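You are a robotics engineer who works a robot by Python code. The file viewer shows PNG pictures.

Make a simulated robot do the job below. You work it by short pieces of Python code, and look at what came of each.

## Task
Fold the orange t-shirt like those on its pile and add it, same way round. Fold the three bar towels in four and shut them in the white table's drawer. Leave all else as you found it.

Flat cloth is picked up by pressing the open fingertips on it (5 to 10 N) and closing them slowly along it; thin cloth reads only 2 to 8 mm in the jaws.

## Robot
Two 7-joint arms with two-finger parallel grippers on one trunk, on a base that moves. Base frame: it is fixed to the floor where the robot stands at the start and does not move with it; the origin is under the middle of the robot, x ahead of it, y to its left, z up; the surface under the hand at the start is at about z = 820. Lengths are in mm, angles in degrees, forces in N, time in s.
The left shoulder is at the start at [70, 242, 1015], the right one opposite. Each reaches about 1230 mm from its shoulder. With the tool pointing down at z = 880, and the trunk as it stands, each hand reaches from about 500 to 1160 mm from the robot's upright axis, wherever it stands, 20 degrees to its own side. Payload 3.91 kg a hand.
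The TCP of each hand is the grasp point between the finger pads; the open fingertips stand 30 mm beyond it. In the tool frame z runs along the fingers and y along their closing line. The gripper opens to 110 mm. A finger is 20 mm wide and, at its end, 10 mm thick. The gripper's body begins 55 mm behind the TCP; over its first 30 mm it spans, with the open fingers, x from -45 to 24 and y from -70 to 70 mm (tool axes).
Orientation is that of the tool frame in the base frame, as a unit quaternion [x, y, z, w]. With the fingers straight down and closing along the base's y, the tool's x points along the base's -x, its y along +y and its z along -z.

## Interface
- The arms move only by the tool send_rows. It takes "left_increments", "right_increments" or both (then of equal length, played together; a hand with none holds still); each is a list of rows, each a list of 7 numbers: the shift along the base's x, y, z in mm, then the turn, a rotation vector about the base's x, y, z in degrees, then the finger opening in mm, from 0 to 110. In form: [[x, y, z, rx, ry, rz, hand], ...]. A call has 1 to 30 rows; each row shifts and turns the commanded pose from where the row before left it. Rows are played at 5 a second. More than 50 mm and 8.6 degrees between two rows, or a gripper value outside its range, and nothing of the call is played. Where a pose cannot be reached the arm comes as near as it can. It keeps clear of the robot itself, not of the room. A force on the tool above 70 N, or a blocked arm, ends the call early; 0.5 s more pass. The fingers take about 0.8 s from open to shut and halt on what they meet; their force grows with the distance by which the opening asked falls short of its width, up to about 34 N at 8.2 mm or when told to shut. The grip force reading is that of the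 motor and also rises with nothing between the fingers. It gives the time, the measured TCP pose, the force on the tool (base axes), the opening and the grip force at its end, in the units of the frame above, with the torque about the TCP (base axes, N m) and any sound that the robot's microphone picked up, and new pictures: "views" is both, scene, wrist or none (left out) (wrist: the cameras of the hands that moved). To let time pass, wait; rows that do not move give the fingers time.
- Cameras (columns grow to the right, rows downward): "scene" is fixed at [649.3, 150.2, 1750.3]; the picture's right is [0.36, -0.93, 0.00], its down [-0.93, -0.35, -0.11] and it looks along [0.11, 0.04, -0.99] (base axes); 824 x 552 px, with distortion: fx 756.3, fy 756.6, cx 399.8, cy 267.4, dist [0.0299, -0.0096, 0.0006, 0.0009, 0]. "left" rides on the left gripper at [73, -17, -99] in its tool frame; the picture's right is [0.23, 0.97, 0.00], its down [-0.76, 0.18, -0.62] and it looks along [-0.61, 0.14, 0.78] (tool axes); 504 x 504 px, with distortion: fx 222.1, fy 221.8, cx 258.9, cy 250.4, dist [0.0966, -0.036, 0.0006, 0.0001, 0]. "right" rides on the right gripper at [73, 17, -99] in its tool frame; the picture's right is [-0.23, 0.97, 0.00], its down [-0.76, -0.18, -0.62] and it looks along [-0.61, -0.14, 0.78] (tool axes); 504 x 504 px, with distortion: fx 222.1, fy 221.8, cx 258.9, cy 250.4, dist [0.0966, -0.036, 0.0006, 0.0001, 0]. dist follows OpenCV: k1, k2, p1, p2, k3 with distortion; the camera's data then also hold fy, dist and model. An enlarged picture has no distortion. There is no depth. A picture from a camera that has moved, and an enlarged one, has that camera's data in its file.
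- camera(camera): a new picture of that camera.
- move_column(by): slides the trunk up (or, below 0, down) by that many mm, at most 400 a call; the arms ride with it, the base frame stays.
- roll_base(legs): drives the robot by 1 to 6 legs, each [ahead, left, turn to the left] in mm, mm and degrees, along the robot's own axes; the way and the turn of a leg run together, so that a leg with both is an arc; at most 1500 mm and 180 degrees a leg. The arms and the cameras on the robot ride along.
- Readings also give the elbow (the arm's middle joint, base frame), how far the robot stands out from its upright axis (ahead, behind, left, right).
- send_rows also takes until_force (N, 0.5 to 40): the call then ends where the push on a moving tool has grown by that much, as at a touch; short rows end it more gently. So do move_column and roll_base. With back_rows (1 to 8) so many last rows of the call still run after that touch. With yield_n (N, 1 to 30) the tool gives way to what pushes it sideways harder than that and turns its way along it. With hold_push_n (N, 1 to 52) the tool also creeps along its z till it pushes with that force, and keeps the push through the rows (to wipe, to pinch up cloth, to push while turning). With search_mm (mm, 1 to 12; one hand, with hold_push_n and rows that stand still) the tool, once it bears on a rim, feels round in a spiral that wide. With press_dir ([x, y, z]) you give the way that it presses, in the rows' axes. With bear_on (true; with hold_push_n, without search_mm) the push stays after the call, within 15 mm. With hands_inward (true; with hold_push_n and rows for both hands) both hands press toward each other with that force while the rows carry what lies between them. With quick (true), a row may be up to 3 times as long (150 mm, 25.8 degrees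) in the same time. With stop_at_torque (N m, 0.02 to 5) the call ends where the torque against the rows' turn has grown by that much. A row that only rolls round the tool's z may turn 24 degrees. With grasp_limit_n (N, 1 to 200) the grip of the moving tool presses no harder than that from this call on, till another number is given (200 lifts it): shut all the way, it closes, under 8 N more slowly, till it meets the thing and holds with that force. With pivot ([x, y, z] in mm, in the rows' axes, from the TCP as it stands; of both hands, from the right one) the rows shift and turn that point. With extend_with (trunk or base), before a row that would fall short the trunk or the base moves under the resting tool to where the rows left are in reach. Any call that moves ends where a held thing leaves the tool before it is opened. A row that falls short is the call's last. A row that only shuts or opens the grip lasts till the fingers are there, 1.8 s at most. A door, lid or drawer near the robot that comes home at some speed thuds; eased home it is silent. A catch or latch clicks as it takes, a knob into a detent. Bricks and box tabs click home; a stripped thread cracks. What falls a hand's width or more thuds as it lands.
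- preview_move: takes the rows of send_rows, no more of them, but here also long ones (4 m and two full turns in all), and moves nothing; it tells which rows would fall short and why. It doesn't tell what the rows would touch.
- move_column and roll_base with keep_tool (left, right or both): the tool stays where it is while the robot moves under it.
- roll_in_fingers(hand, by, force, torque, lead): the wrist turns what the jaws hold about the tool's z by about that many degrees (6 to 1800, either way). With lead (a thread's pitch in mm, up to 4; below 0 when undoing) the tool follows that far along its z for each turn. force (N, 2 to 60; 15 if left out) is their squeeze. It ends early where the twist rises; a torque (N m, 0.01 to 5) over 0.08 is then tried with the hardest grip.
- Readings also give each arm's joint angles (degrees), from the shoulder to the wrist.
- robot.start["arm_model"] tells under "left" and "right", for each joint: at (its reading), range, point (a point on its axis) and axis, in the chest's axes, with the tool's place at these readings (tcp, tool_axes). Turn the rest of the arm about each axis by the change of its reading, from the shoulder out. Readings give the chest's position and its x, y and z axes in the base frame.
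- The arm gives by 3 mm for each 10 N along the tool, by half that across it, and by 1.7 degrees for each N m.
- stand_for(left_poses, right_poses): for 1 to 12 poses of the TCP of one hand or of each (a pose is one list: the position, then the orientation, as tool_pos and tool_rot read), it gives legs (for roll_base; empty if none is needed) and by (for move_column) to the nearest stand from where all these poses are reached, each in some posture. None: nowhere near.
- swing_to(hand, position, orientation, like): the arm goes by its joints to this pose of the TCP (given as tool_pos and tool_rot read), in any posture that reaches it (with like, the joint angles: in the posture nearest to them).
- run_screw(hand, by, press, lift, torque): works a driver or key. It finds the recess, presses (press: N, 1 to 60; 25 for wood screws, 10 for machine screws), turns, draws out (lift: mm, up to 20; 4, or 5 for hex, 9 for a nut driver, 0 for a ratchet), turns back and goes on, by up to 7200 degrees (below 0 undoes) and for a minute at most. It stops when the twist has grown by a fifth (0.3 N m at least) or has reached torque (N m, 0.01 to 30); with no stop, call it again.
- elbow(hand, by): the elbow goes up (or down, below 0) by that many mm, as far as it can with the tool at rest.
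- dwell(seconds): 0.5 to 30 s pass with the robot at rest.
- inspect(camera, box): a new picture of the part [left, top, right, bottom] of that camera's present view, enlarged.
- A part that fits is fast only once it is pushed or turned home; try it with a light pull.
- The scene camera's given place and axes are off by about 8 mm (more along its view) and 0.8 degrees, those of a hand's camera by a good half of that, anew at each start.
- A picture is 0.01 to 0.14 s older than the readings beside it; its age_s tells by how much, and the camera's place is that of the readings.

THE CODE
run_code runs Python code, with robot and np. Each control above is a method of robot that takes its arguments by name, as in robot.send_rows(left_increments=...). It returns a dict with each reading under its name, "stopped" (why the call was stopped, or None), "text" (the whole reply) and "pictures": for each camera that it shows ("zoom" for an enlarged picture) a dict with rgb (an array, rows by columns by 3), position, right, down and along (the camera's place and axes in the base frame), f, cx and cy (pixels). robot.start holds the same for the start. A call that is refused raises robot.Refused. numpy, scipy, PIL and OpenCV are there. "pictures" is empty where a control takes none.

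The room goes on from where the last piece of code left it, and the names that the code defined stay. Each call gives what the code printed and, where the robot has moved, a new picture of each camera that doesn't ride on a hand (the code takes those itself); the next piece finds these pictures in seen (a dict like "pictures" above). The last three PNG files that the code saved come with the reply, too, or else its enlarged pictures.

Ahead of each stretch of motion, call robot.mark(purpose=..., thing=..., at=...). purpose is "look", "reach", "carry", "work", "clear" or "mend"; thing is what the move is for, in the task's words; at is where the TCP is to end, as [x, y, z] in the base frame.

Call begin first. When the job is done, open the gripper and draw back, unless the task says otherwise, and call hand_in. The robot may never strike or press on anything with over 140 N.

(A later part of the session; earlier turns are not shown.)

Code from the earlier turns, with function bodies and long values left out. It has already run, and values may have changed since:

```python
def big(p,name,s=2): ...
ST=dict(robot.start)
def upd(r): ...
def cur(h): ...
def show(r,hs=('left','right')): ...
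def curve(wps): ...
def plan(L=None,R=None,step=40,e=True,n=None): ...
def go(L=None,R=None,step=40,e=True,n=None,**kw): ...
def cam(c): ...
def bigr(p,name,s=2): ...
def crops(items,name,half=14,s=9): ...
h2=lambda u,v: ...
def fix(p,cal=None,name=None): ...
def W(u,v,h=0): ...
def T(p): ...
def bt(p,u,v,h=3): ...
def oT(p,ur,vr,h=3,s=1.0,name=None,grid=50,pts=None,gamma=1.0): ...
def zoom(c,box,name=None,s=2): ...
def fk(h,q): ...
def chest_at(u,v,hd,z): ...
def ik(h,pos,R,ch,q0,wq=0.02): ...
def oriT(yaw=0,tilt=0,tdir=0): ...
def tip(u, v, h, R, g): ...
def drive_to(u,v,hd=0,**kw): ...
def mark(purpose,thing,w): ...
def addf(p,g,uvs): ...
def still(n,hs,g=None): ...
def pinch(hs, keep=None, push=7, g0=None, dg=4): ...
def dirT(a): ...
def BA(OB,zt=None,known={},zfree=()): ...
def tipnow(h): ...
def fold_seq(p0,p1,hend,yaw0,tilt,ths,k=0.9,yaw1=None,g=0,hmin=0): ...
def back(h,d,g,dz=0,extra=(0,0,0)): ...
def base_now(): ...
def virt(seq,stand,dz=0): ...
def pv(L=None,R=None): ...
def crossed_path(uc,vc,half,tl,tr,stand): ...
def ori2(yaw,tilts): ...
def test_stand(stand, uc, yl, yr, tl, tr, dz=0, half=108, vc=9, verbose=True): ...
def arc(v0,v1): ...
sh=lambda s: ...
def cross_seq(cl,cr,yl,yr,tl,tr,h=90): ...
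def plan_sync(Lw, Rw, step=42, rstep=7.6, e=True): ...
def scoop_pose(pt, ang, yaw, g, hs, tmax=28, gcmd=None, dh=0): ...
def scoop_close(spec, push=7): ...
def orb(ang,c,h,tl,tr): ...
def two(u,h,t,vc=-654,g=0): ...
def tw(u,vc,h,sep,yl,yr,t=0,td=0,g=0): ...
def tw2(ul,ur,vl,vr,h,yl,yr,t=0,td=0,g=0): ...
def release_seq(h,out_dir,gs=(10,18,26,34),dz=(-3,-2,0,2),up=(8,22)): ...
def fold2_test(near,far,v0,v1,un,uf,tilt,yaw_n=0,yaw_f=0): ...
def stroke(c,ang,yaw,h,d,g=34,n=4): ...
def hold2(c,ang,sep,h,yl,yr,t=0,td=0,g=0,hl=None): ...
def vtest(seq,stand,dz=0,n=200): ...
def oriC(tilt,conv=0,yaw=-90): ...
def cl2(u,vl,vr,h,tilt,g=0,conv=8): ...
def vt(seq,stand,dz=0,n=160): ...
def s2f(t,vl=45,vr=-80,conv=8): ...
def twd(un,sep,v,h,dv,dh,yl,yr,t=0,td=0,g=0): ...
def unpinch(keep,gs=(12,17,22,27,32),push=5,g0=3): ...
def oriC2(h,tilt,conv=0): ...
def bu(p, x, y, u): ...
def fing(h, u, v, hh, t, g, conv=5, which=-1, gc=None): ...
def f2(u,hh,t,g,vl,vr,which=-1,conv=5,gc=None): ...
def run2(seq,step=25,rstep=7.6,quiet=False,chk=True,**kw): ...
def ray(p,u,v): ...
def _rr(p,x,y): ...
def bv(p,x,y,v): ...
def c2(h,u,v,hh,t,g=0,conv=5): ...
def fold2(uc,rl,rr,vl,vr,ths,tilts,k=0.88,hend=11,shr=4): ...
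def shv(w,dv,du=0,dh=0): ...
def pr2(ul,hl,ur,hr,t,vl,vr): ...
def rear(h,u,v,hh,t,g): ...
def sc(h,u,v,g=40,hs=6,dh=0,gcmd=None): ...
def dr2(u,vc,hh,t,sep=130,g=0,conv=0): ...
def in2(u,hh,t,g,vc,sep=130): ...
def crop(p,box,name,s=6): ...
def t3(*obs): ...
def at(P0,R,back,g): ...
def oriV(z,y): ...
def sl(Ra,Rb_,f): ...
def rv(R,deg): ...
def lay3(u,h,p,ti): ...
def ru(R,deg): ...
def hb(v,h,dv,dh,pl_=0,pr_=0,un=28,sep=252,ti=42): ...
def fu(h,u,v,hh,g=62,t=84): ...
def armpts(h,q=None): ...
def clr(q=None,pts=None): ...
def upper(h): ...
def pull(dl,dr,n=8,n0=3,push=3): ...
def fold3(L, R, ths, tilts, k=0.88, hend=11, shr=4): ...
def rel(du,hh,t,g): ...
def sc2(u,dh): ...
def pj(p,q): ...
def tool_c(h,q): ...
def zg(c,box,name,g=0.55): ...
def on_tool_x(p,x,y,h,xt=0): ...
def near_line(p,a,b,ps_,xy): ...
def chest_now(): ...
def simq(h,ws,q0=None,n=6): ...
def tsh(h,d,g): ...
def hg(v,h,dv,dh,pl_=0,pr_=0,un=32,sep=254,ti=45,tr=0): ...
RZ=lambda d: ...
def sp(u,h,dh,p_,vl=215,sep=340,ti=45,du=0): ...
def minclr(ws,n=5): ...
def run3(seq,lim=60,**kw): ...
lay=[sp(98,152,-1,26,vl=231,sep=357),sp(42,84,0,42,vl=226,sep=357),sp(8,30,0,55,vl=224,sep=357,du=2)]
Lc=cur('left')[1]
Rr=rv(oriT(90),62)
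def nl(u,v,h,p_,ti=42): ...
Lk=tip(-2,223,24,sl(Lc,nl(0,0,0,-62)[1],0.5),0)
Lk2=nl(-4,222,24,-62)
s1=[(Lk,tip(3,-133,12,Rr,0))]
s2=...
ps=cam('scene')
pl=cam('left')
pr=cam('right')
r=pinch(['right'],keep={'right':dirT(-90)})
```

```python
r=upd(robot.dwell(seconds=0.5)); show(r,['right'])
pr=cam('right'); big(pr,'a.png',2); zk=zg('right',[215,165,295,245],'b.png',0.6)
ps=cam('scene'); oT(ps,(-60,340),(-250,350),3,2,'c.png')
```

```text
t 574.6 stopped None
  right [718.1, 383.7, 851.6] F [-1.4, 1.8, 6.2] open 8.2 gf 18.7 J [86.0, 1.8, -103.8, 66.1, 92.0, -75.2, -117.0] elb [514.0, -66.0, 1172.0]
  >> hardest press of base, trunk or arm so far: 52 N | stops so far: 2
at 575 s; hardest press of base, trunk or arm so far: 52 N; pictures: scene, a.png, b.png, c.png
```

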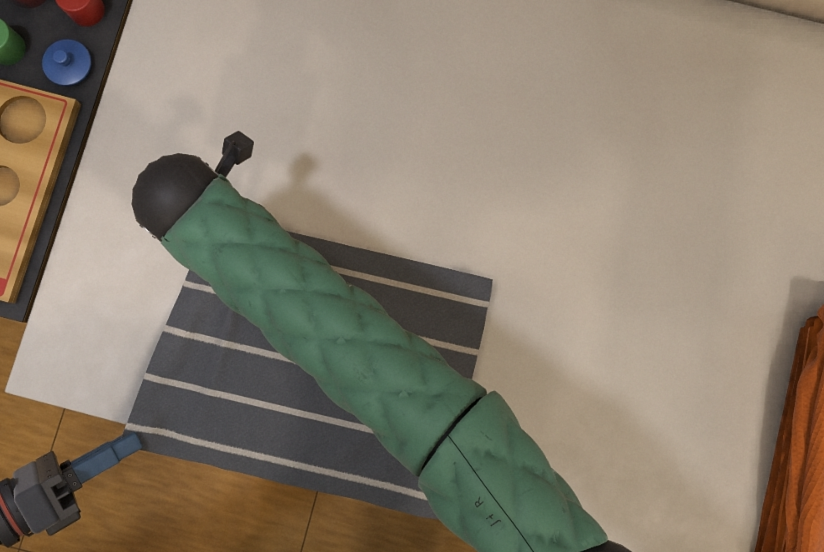

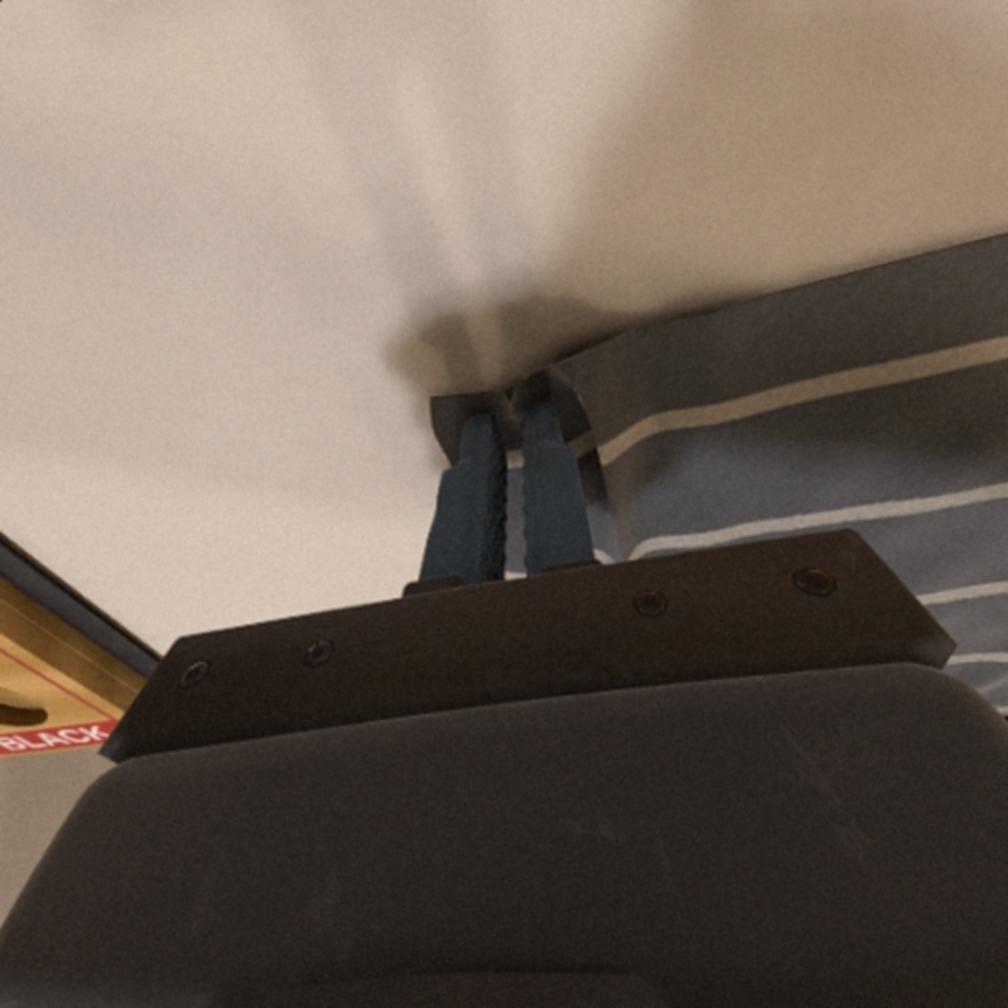

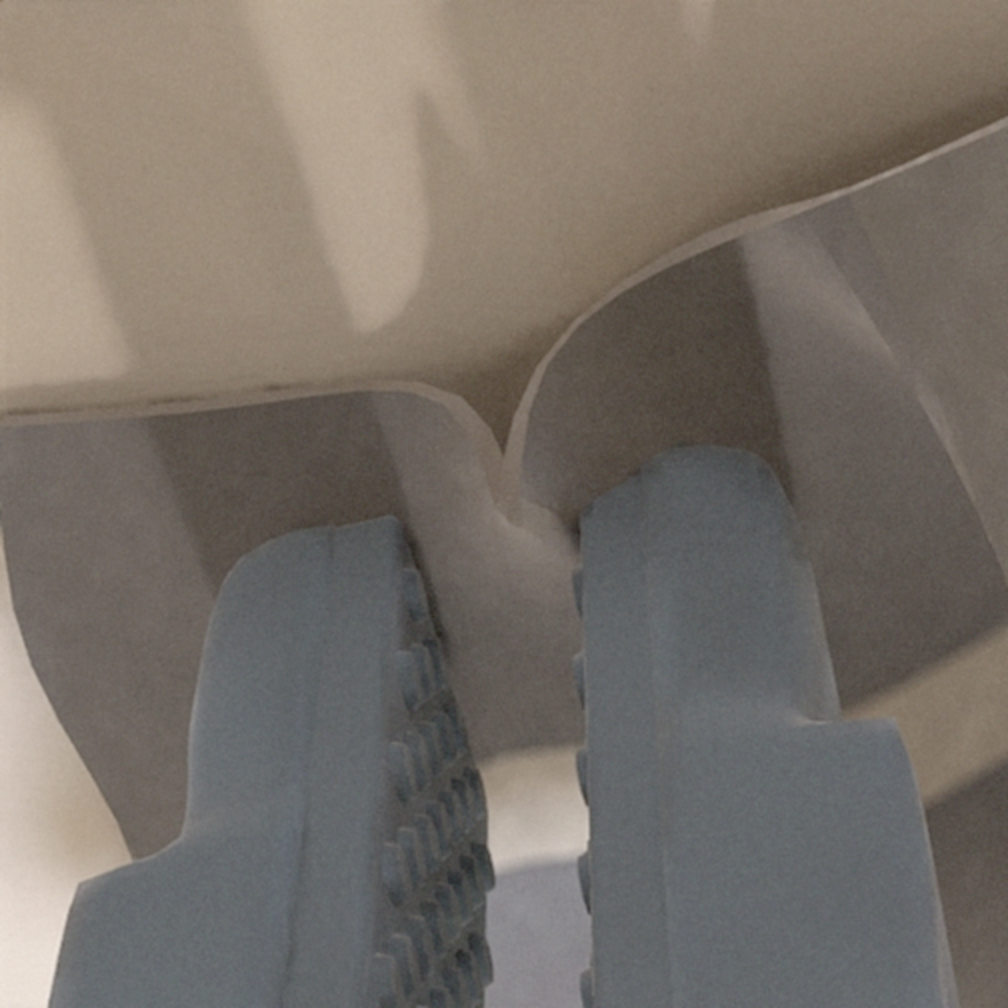

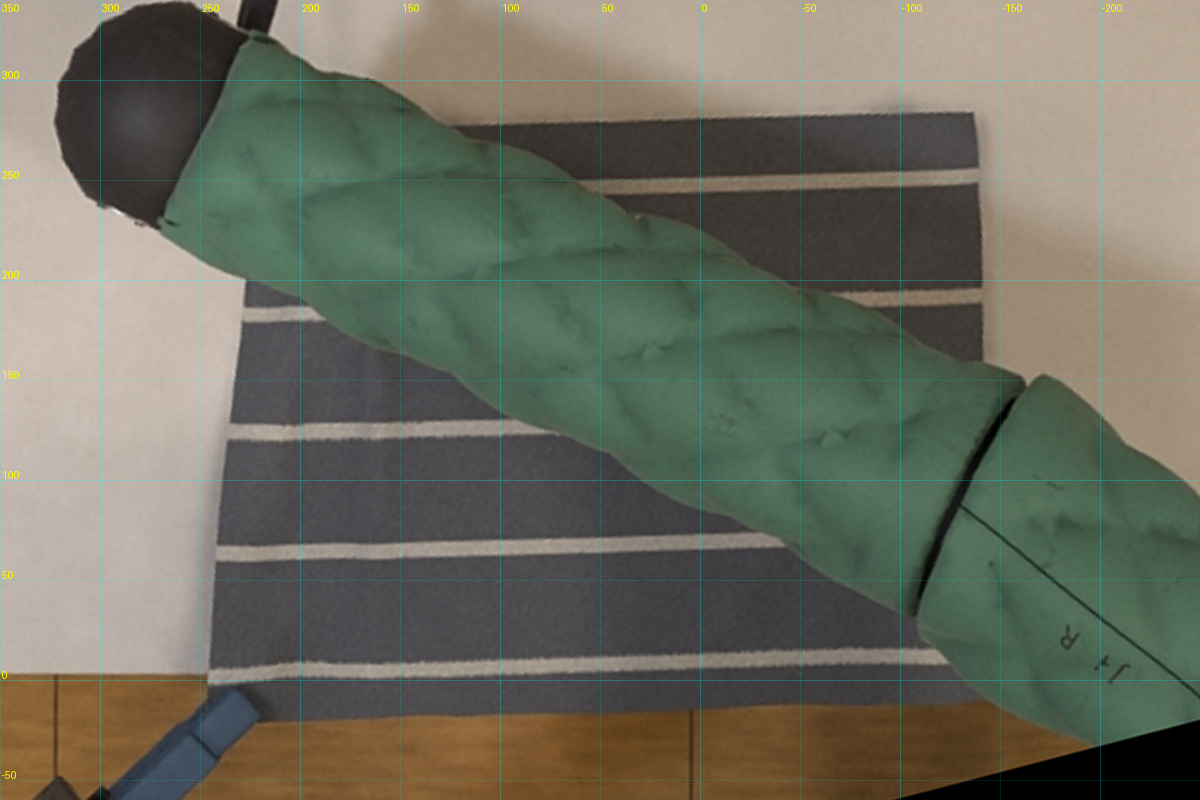

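```python
mark('work','grey bar towel',tip(262,-95,6,oriT(182),0))
seq=[(nl(-4,221,38,-57),tip(250,190,30,oriT(181.5),0))]
r=run3(seq,step=12)
pr=cam('right'); big(pr,'a.png',2); zk=zg('right',[190,130,330,270],'b.png',0.6)
pl=cam('left'); big(pl,'c.png',2)
```

```text
predicted clearance 342
t 576.1 stopped None
  left [440.7, 403.8, 869.8] F [-0.2, -0.4, -0.7] open 2.0 gf 33.9 J [33.9, 76.0, -66.9, 133.6, 3.5, -18.2, -54.0] elb [-21.0, 867.0, 1091.0]
  right [719.2, 382.3, 877.1] F [0.6, 0.8, -0.4] open 2.0 gf 33.9 J [87.4, 2.3, -102.8, 67.3, 92.0, -77.0, -116.3] elb [516.0, -70.0, 1186.0]
  >> left joints allow a turn about the tool's z of: [180.0, -330.0] | right joints allow a turn about the tool's z of: [290.0, -50.0] | hardest press of base, trunk or arm so far: 52 N | stops so far: 2
clearance (355, array([   4., -236.,  366.]), 366)
at 576 s; hardest press of base, trunk or arm so far: 52 N; pictures: scene, a.png, b.png, c.png
```

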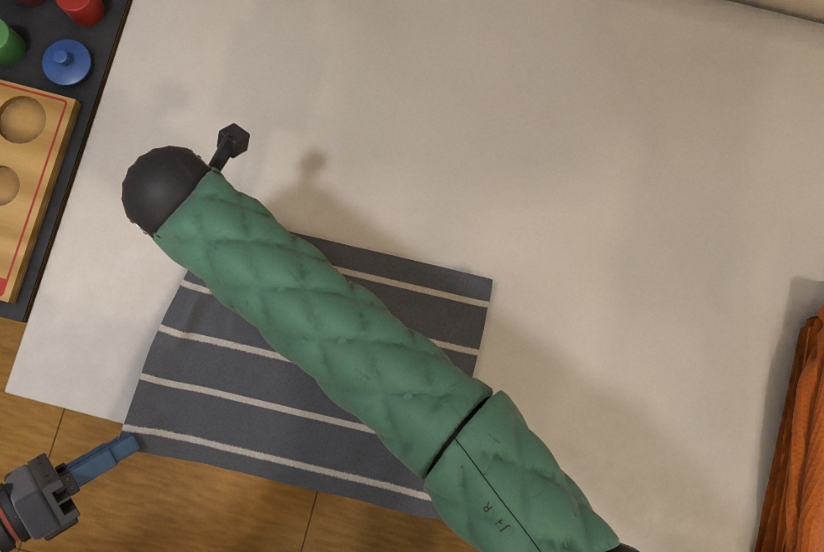

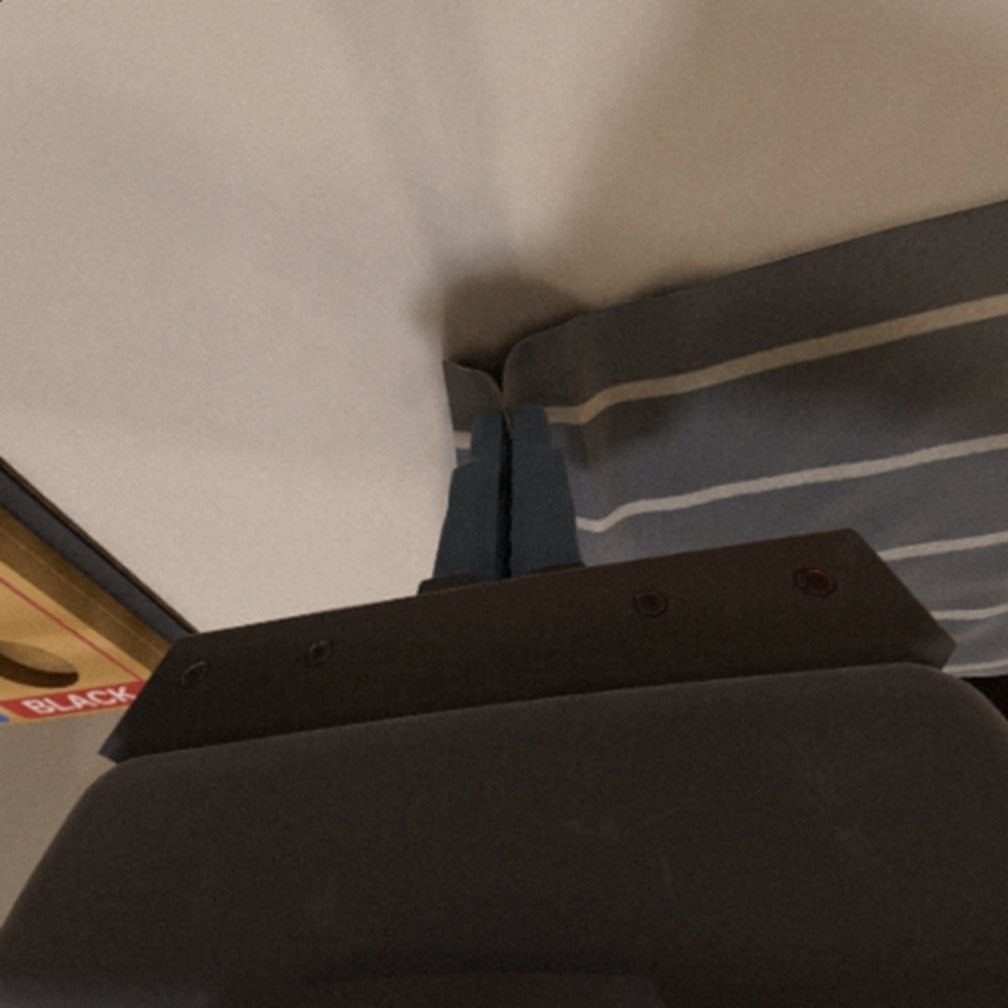

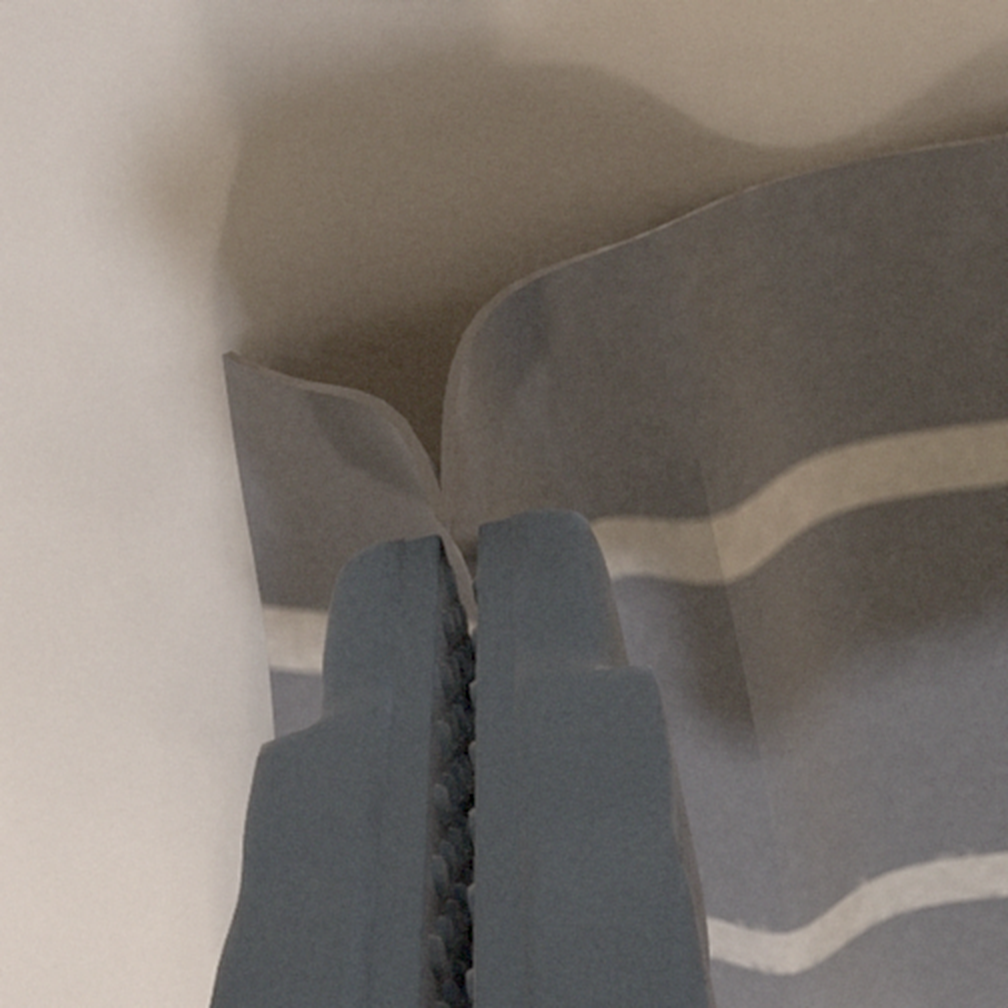

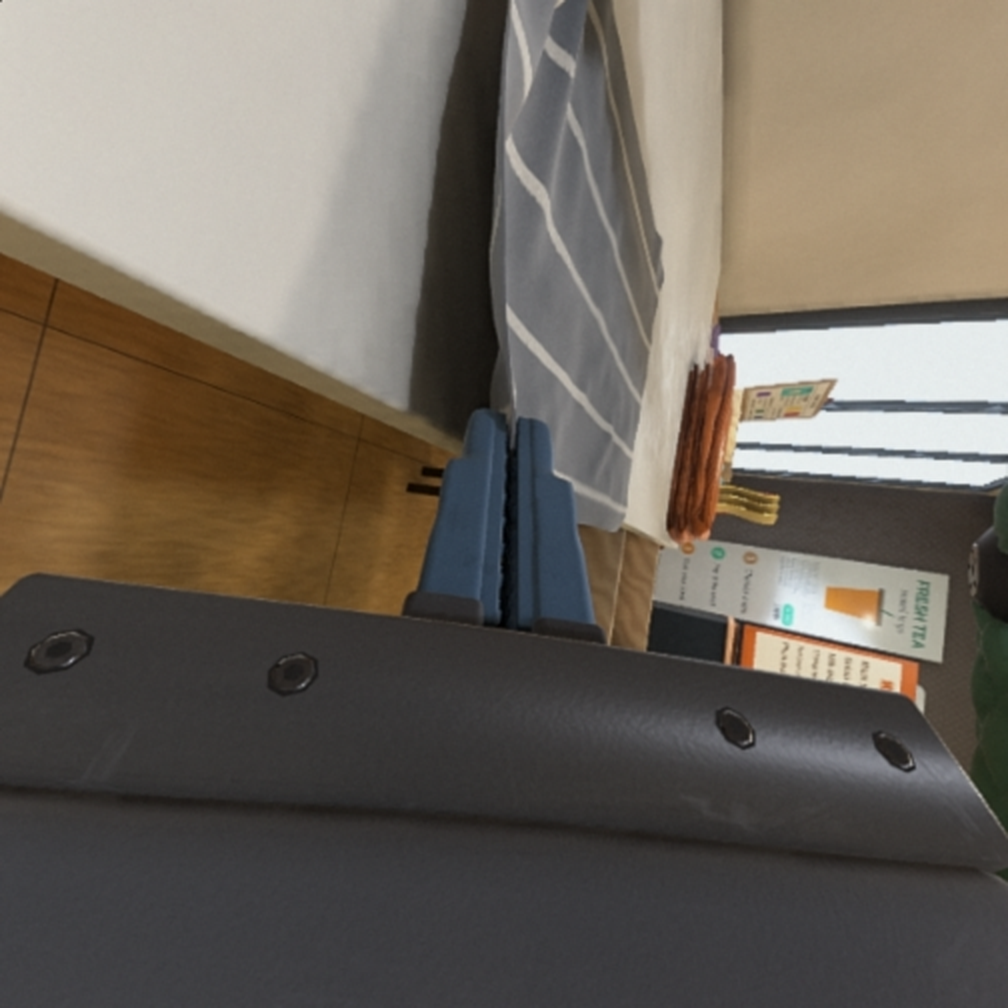

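```python
def arcv(th,vc,r,u0,u1,k=0.88,hend=8,shr=3):
    c,s=np.cos(np.radians(th)),np.sin(np.radians(th)); f=th/180; r_=r-shr*f
    m=1-(0.07*np.sin(np.radians(2*th)) if th<90 else 0)
    return (u0+(u1-u0)*(1-c)/2,vc+r_*c*m,3+(hend-3)*f+r_*s*k*m)
seq=[]
for th,p_,pr_ in ((30,-50,-5),(55,-33,-6),(85,-5,0),(115,20,6),(140,38,10),(160,48,12),(171,52,12)):
    seq.append((nl(*arcv(th,46.5,177,-3,6),p_,ti=40),tip(*arcv(th,57,157,253,269),ru(oriT(182),pr_),0)))
simq('left',[x[0] for x in seq]); simq('right',[x[1] for x in seq])
r=run3(seq,step=26,rstep=6.5); print(tipnow('left'),tipnow('right'))
ps=cam('scene'); oT(ps,(-60,340),(-250,150),3,2.5,'a.png')
pl=cam('left'); big(pl,'b.png',2); pr=cam('right'); big(pr,'c.png',2)
```

```text
[ 48.  74. -75. 137.  22. -28. -70.] err 0.0 elb [-393.  743.  280.] wr [-144.  319.  185.] 
   [ 60.  65. -77. 141.  32. -56. -81.] err 0.0 elb [-304.  706.  271.] wr [-143.  233.  264.] 
   [ 73.  43. -83. 139.  38. -94. -87.] err 0.0 elb [-133.  575.  279.] wr [-140.   76.  325.] 
   [  94.   20. -106.  129.   51. -106.  -79.] err 0.0 elb [-17. 385. 425.] wr [-138.  -85.  304.] 
   [ 104.    0. -121.  117.   65. -104.  -77.] err 0.0 elb [ -8. 207. 514.] wr [-137. -191.  238.] 
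   [ 105.  -10. -128.  109.   70. -103.  -78.] err 0.0 elb [-21. 111. 508.] wr [-136. -243.  173.] 
   [ 102.  -13. -131.  106.   71. -104.  -80.] err 0.0 elb [-24.  82. 485.] wr [-136. -258.  135.] 
   [  90.    0. -103.   65.   93.  -82. -118.] err 0.0 elb [   5. -218.  389.] wr [254. 204. 288.] 382
   [  93.    5. -103.   69.   94.  -85. -118.] err 0.0 elb [   5. -260.  417.] wr [256. 164. 328.] 399
   [  94.   14. -100.   77.   96.  -82. -120.] err 0.0 elb [  -4. -349.  428.] wr [260.  70. 360.] 398
   [  92.   24.  -99.   82.   96.  -77. -124.] err 0.0 elb [ -26. -434.  412.] wr [264. -31. 349.] 376
   [  89.   29.  -98.   84.   96.  -73. -128.] err 0.0 elb [ -46. -483.  386.] wr [ 267. -100.  311.] 342
   [  86.   32.  -98.   84.   96.  -70. -131.] err 0.0 elb [ -57. -502.  362.] wr [ 269. -134.  269.] 309
   [  85.   32.  -99.   83.   95.  -69. -132.] err 0.0 elb [ -59. -504.  351.] wr [ 269. -141.  244.] 292
predicted clearance 292
t 581.6 stopped None
  left [491.5, 24.0, 866.6] F [0.3, -0.4, 0.5] open 2.0 gf 33.7 J [101.8, -11.8, -129.0, 107.5, 69.6, -106.3, -79.1] elb [458.0, 258.0, 1303.0]
  right [767.2, 94.5, 878.6] F [0.3, 0.1, -0.3] open 2.0 gf 33.8 J [85.9, 32.1, -99.3, 85.3, 94.1, -67.9, -130.4] elb [479.0, -346.0, 1178.0]
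  >> left joints allow a turn about the tool's z of: [90.0, -250.0] | right joints allow a turn about the tool's z of: [320.0, -40.0] | hardest press of base, trunk or arm so far: 52 N | stops so far: 2
clearance (296, array([ 110., -349.,  304.]), 354)
[   6.7 -125.5   32.3] [269.1 -95.1  29.3]
at 582 s; hardest press of base, trunk or arm so far: 52 N; pictures: scene, a.png, b.png, c.png
```

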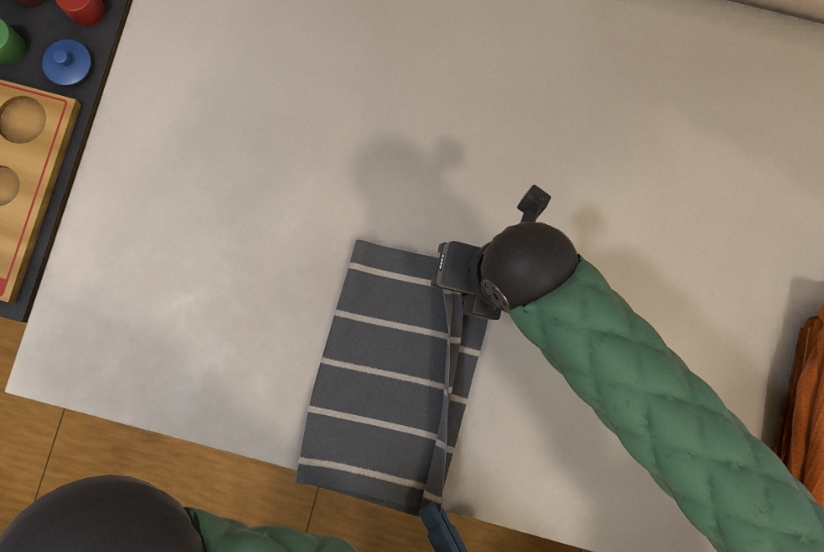

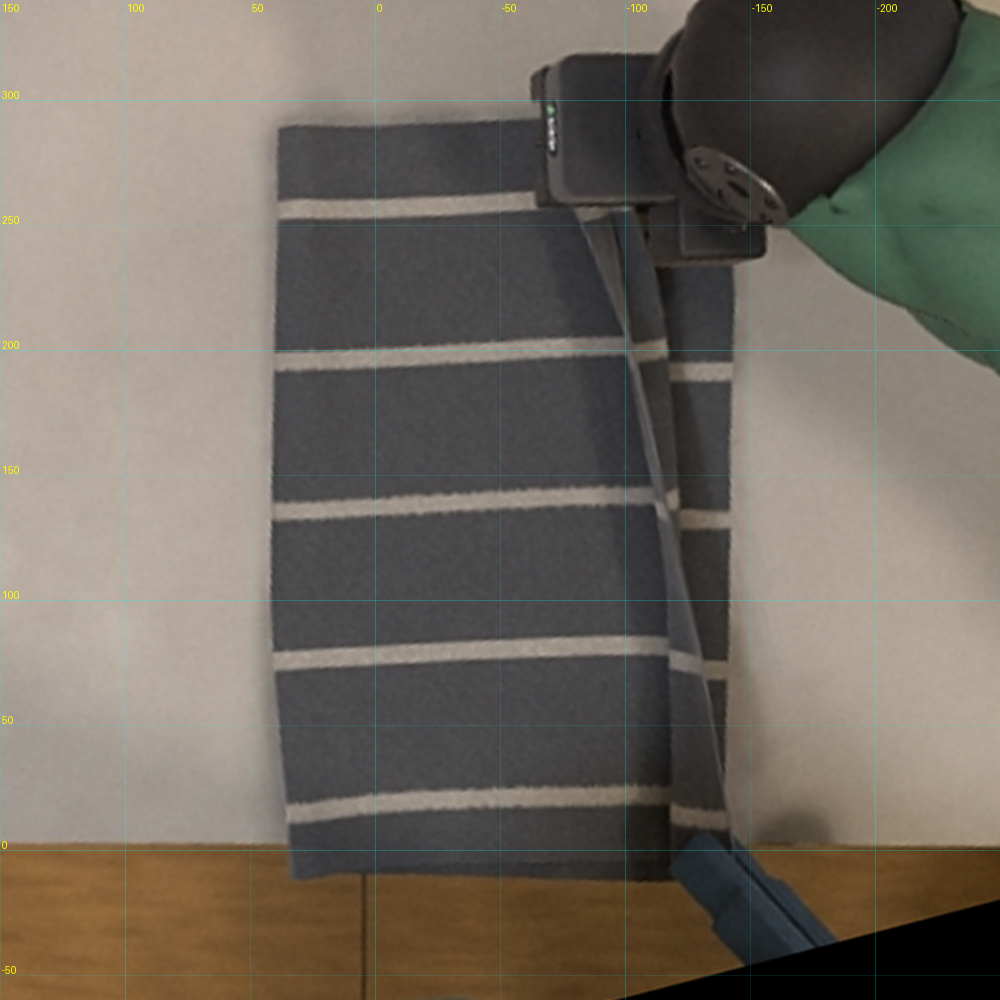

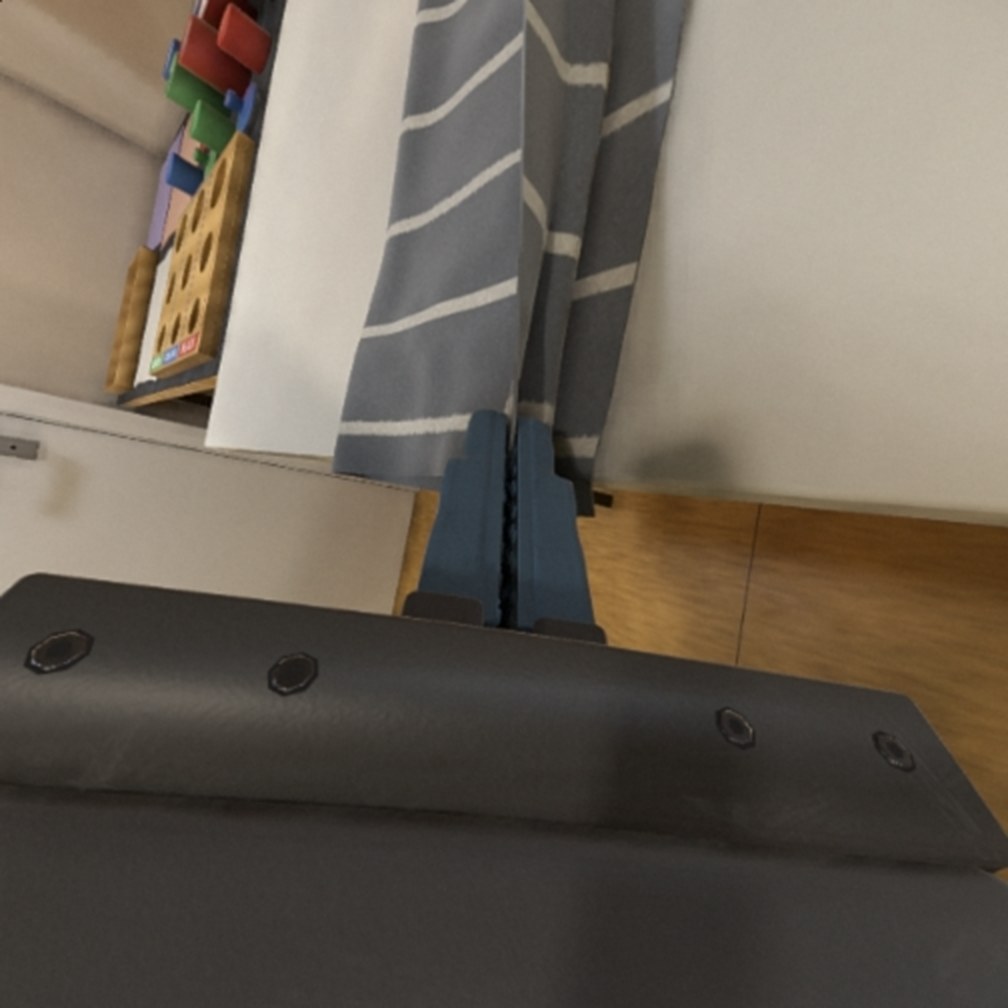

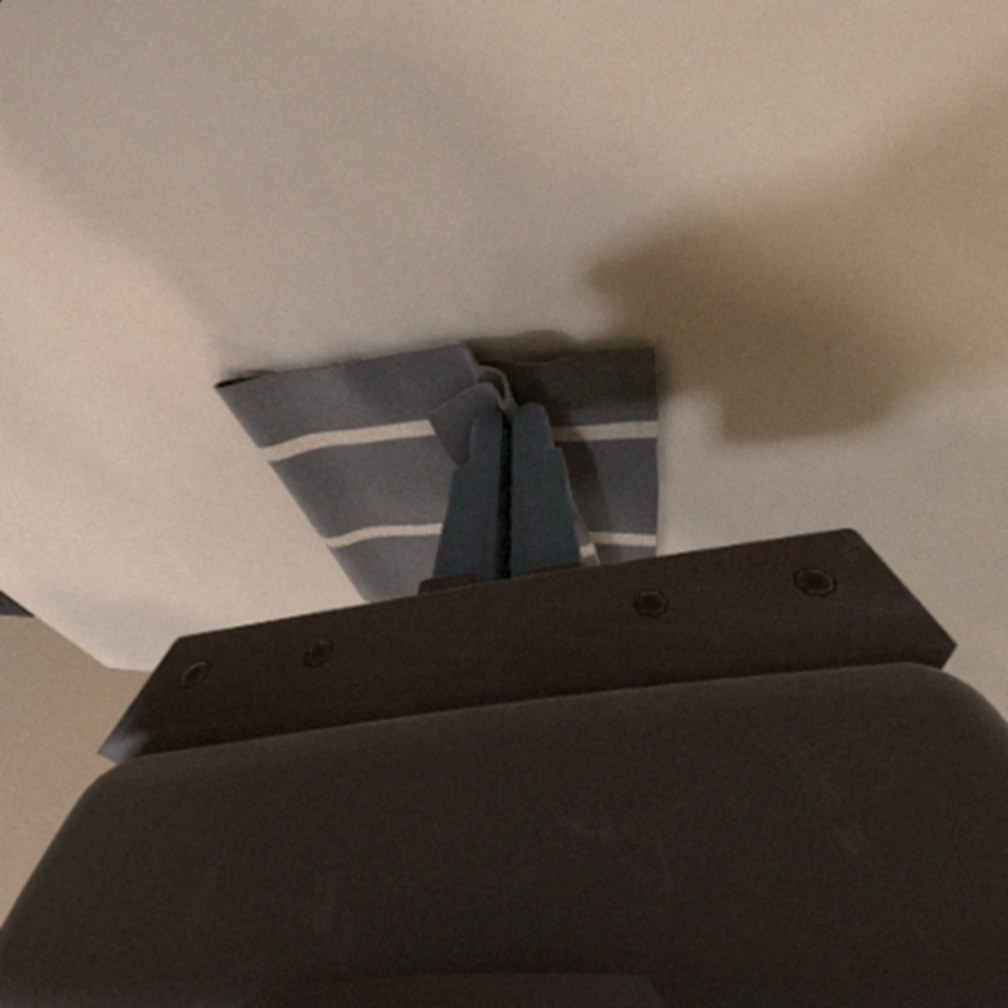

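```python
def hg2(v,h,dv,dh,pl_=0,pr_=0,un=1,sep=263,ti=41): return (nl(un,v,h,pl_,ti),tip(un+sep,v+dv,h+dh,ru(oriT(181),pr_),0))
seq=[hg2(-95,110,18,-14,30,6,un=5),hg2(-20,230,6,-20,8,0,un=3),hg2(55,340,2,-21,un=2),hg2(135,408,0,-21)]
mark('mend','grey bar towel',seq[-1][0])
r=run3(seq,step=30,rstep=6.5)
robot.dwell(seconds=1.0)
ps=cam('scene'); big(ps,'a.png',2); pl=cam('left'); big(pl,'b.png',2); pr=cam('right'); big(pr,'c.png',2)
```

```text
predicted clearance 304
t 587.0 stopped None
  left [456.8, 299.4, 1250.9] F [0.1, -1.2, -0.3] open 2.0 gf 33.9 J [128.9, 49.8, -104.6, 139.1, 76.0, -80.9, -89.7] elb [186.0, 761.0, 1448.0]
  right [738.4, 328.4, 1237.4] F [0.2, 0.5, -0.6] open 2.0 gf 34.2 J [107.3, 7.2, -93.1, 67.7, 105.9, -95.4, -119.9] elb [497.0, -118.0, 1377.0]
  >> left joints allow a turn about the tool's z of: [80.0, -270.0] | right joints allow a turn about the tool's z of: [310.0, -50.0] | hardest press of base, trunk or arm so far: 52 N | stops so far: 2
clearance (534, array([ -17., -284.,  556.]), 556)
at 588 s; hardest press of base, trunk or arm so far: 52 N; pictures: scene, a.png, b.png, c.png
```

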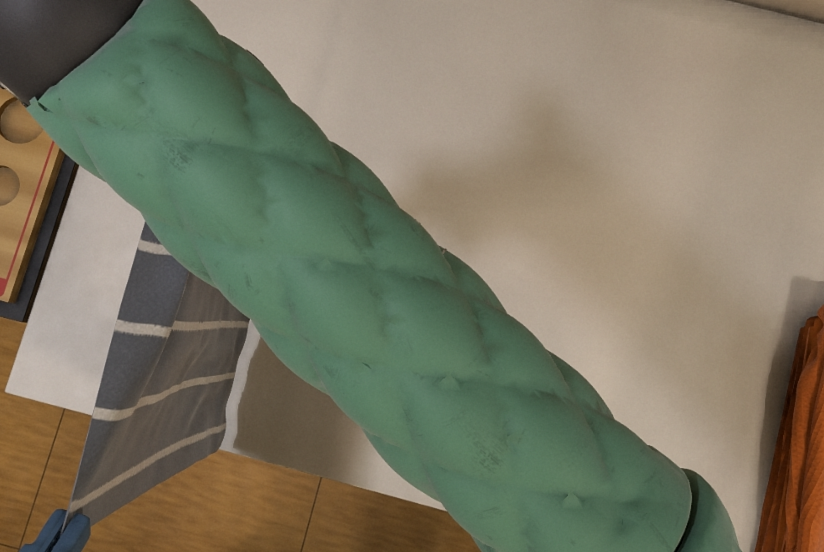

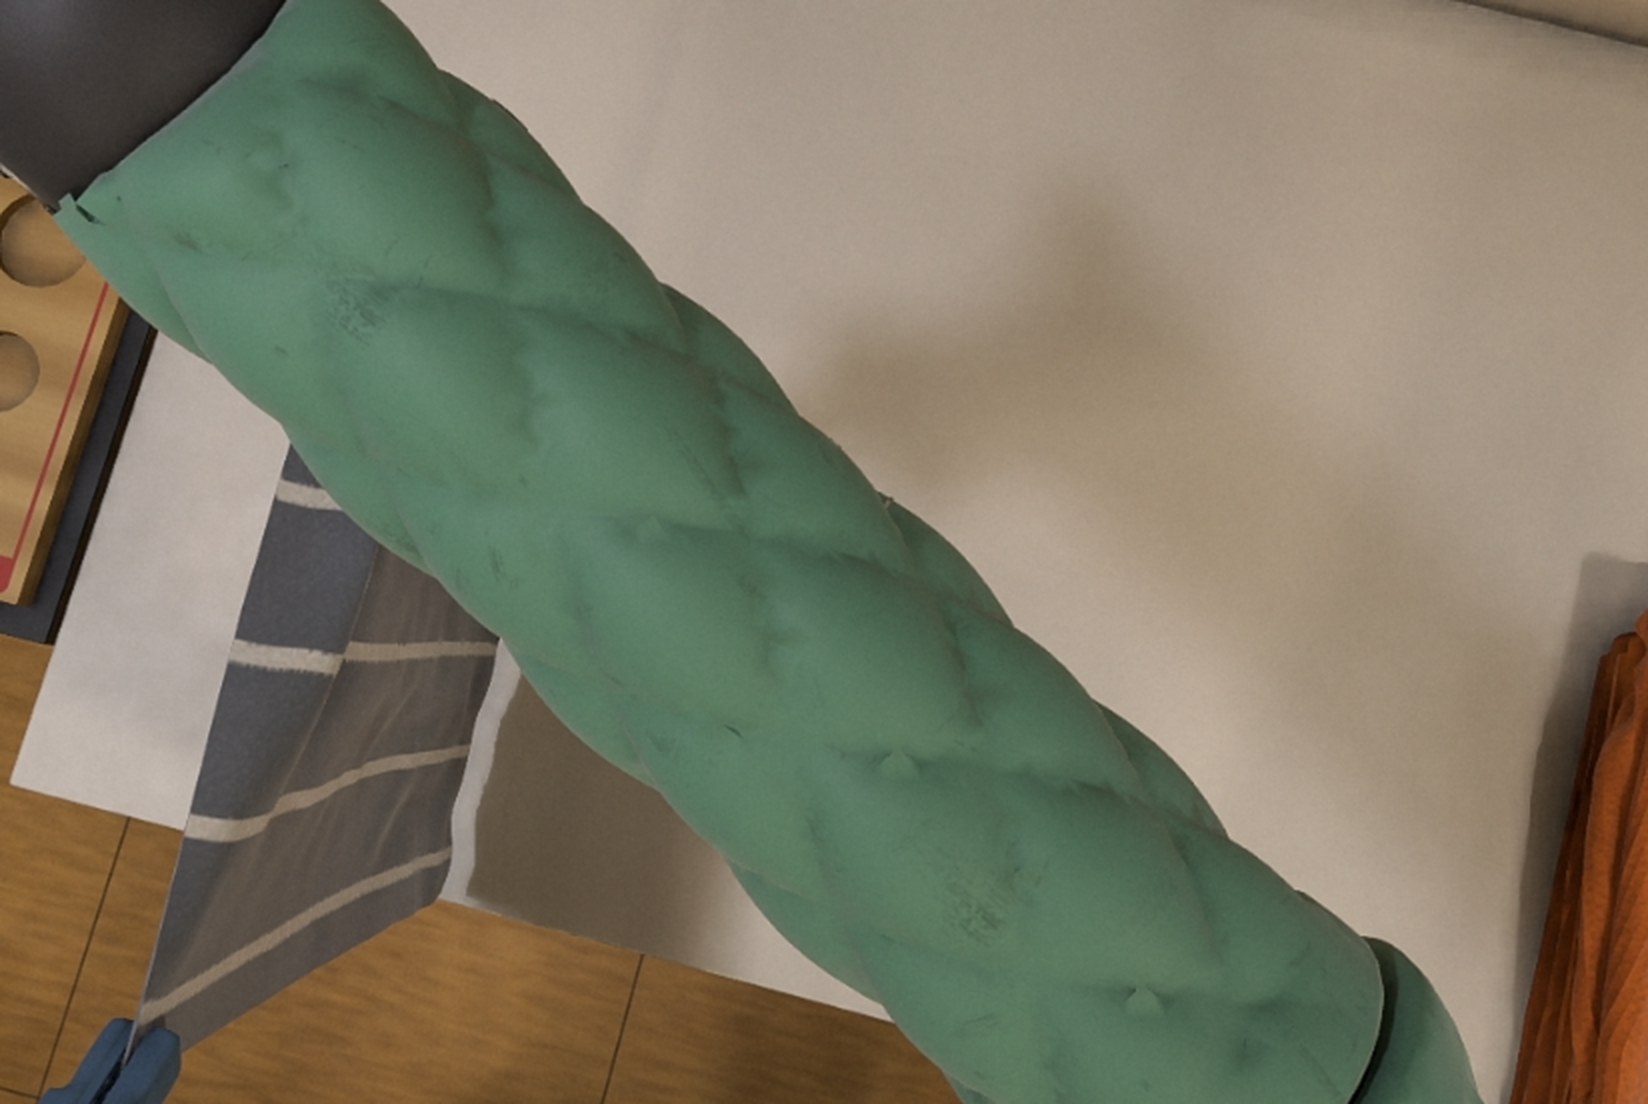

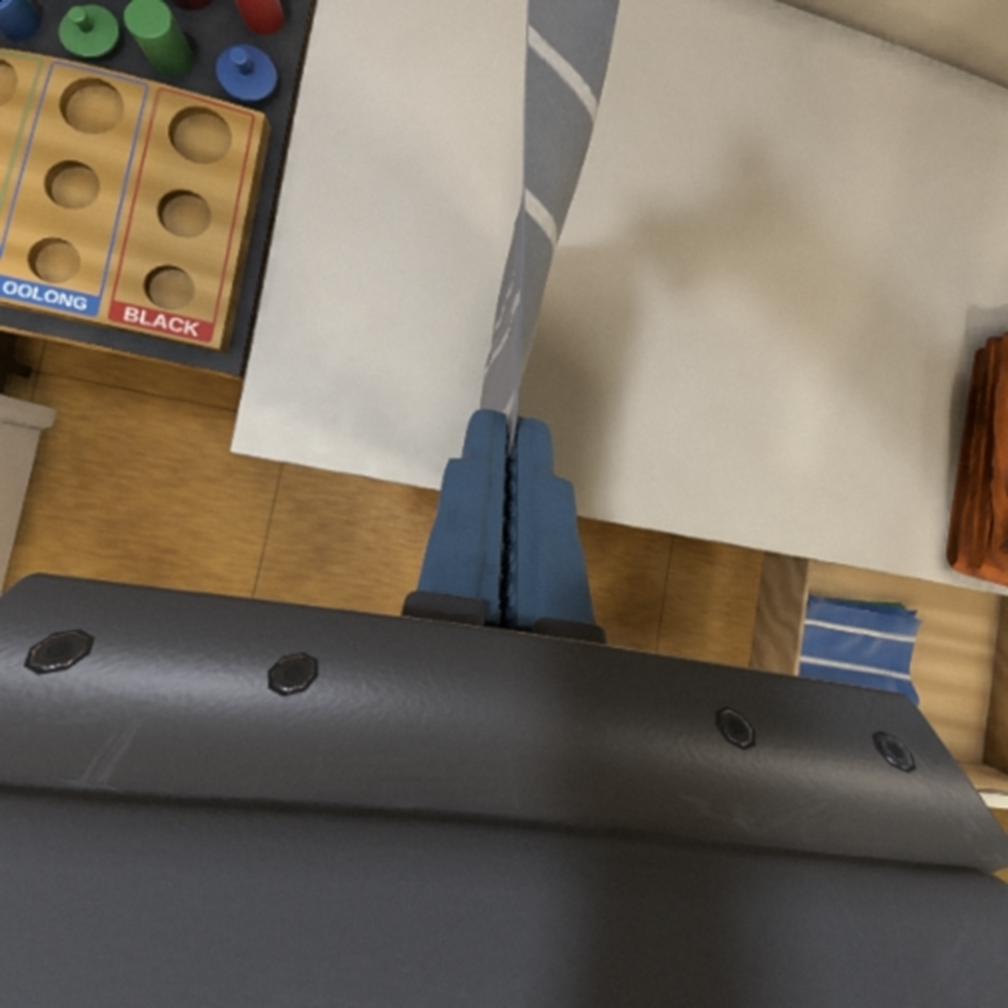

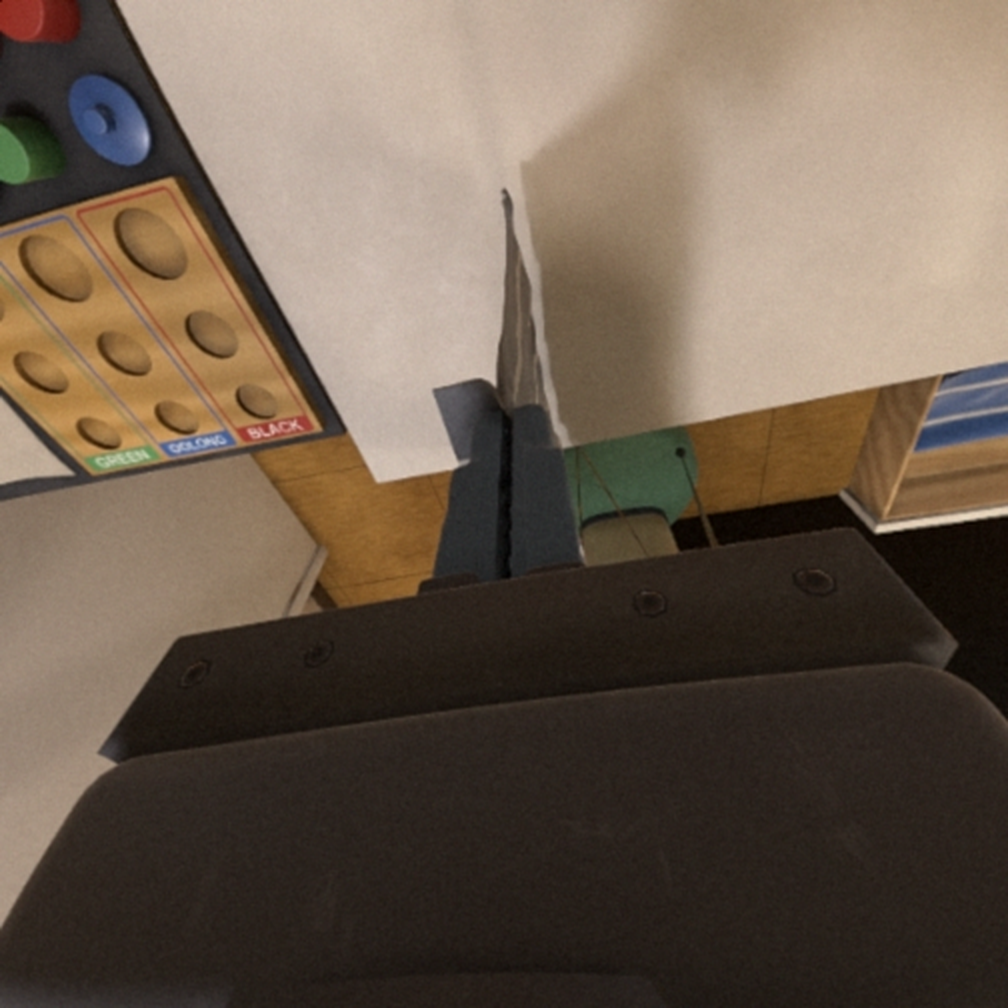

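```python
zk=zg('right',[220,80,310,240],'a.png',0.7)
print('near',[np.round(bt(ps,*h2(433,904),h=hh),1) for hh in (20,30,40)])
print('far',[np.round(bt(pr,*h2(505,188),h=hh),1) for hh in (20,30,40)])
for xy in ((451,853),(470,750),(496,648)): print(near_line(pr,(520,255),(566,445),ps,xy), np.round(bt(ps,*h2(*xy),h=32)))
```

```text
near [array([  1.9, 129.6,  20. ]), array([  3.6, 127.8,  30. ]), array([  5.4, 125.9,  40. ])]
far [array([295.2, 131. ,  20. ]), array([296. , 130.7,  30. ]), array([296.9, 130.4,  40. ])]
(array([ 39.1, 118.1,  59.5]), array([2.5, 2.5])) [ 34. 126.  32.]
(array([ 99.3, 117.7, 103.6]), array([0.2, 0.2])) [ 94. 131.  32.]
(array([155.3, 120.9,  96.5]), array([0.1, 0.1])) [155. 133.  32.]
at 588 s; hardest press of base, trunk or arm so far: 52 N; pictures: a.png
```

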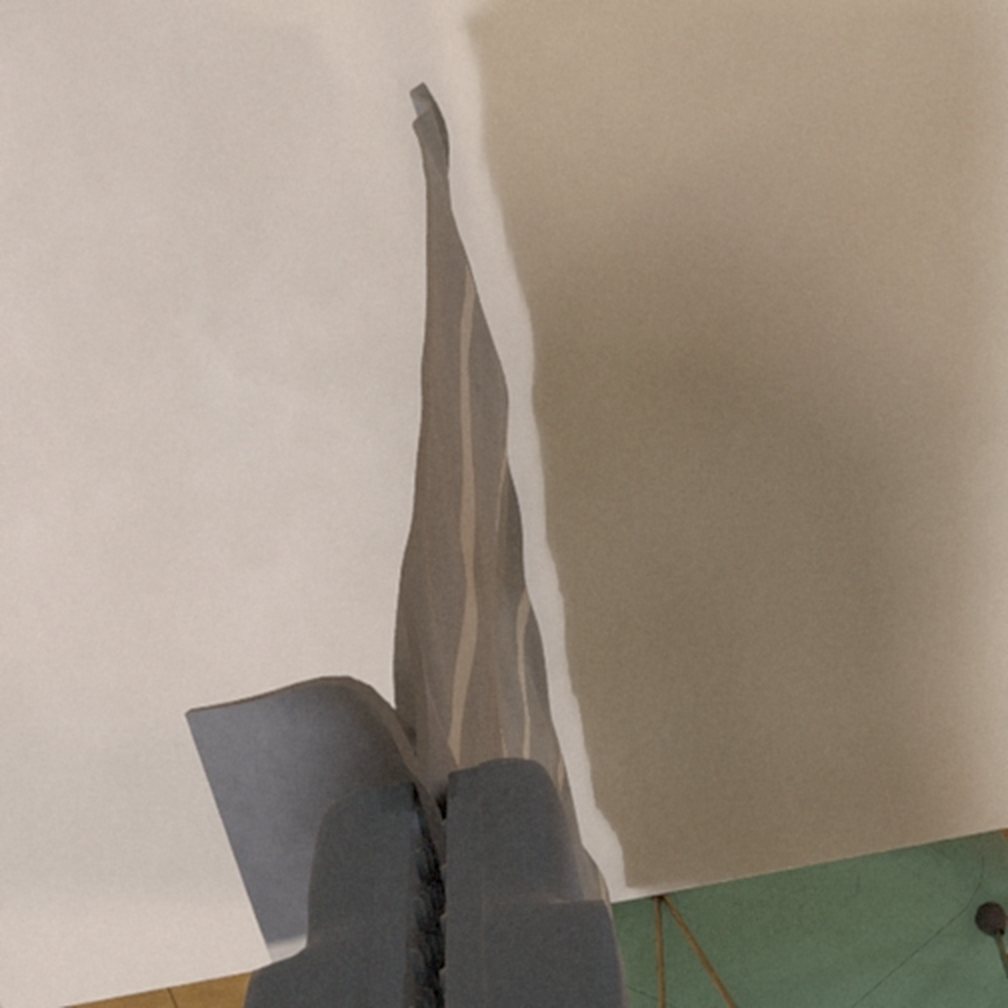

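```python
seq=[hg2(118,392,1,-33),hg2(98,377,2,-34),hg2(40,361,8,-33),hg2(-20,340,15,-30),hg2(-70,304,19,-26)]
mark('work','grey bar towel',seq[-1][0])
r=run3(seq,step=22)
ps=cam('scene'); oT(ps,(-60,340),(-250,150),3,2.5,'a.png')
pl=cam('left'); big(pl,'b.png',2); pr=cam('right'); oT(pr,(-60,340),(-250,150),3,2.5,'c.png')
```

```text
predicted clearance 471
t 592.4 stopped None
  left [478.0, 97.5, 1146.8] F [0.3, -0.3, -0.2] open 2.0 gf 33.8 J [118.8, 22.0, -105.6, 132.1, 67.3, -83.1, -66.8] elb [365.0, 558.0, 1457.0]
  right [756.8, 144.9, 1127.7] F [0.0, 0.6, -0.5] open 2.0 gf 34.3 J [102.5, 25.5, -96.9, 84.1, 100.9, -89.5, -122.8] elb [490.0, -288.0, 1323.0]
  >> left joints allow a turn about the tool's z of: [110.0, -260.0] | right joints allow a turn about the tool's z of: [310.0, -40.0] | hardest press of base, trunk or arm so far: 52 N | stops so far: 2
clearance (474, array([ -41., -456.,  500.]), 500)
at 593 s; hardest press of base, trunk or arm so far: 52 N; pictures: scene, a.png, b.png, c.png
```

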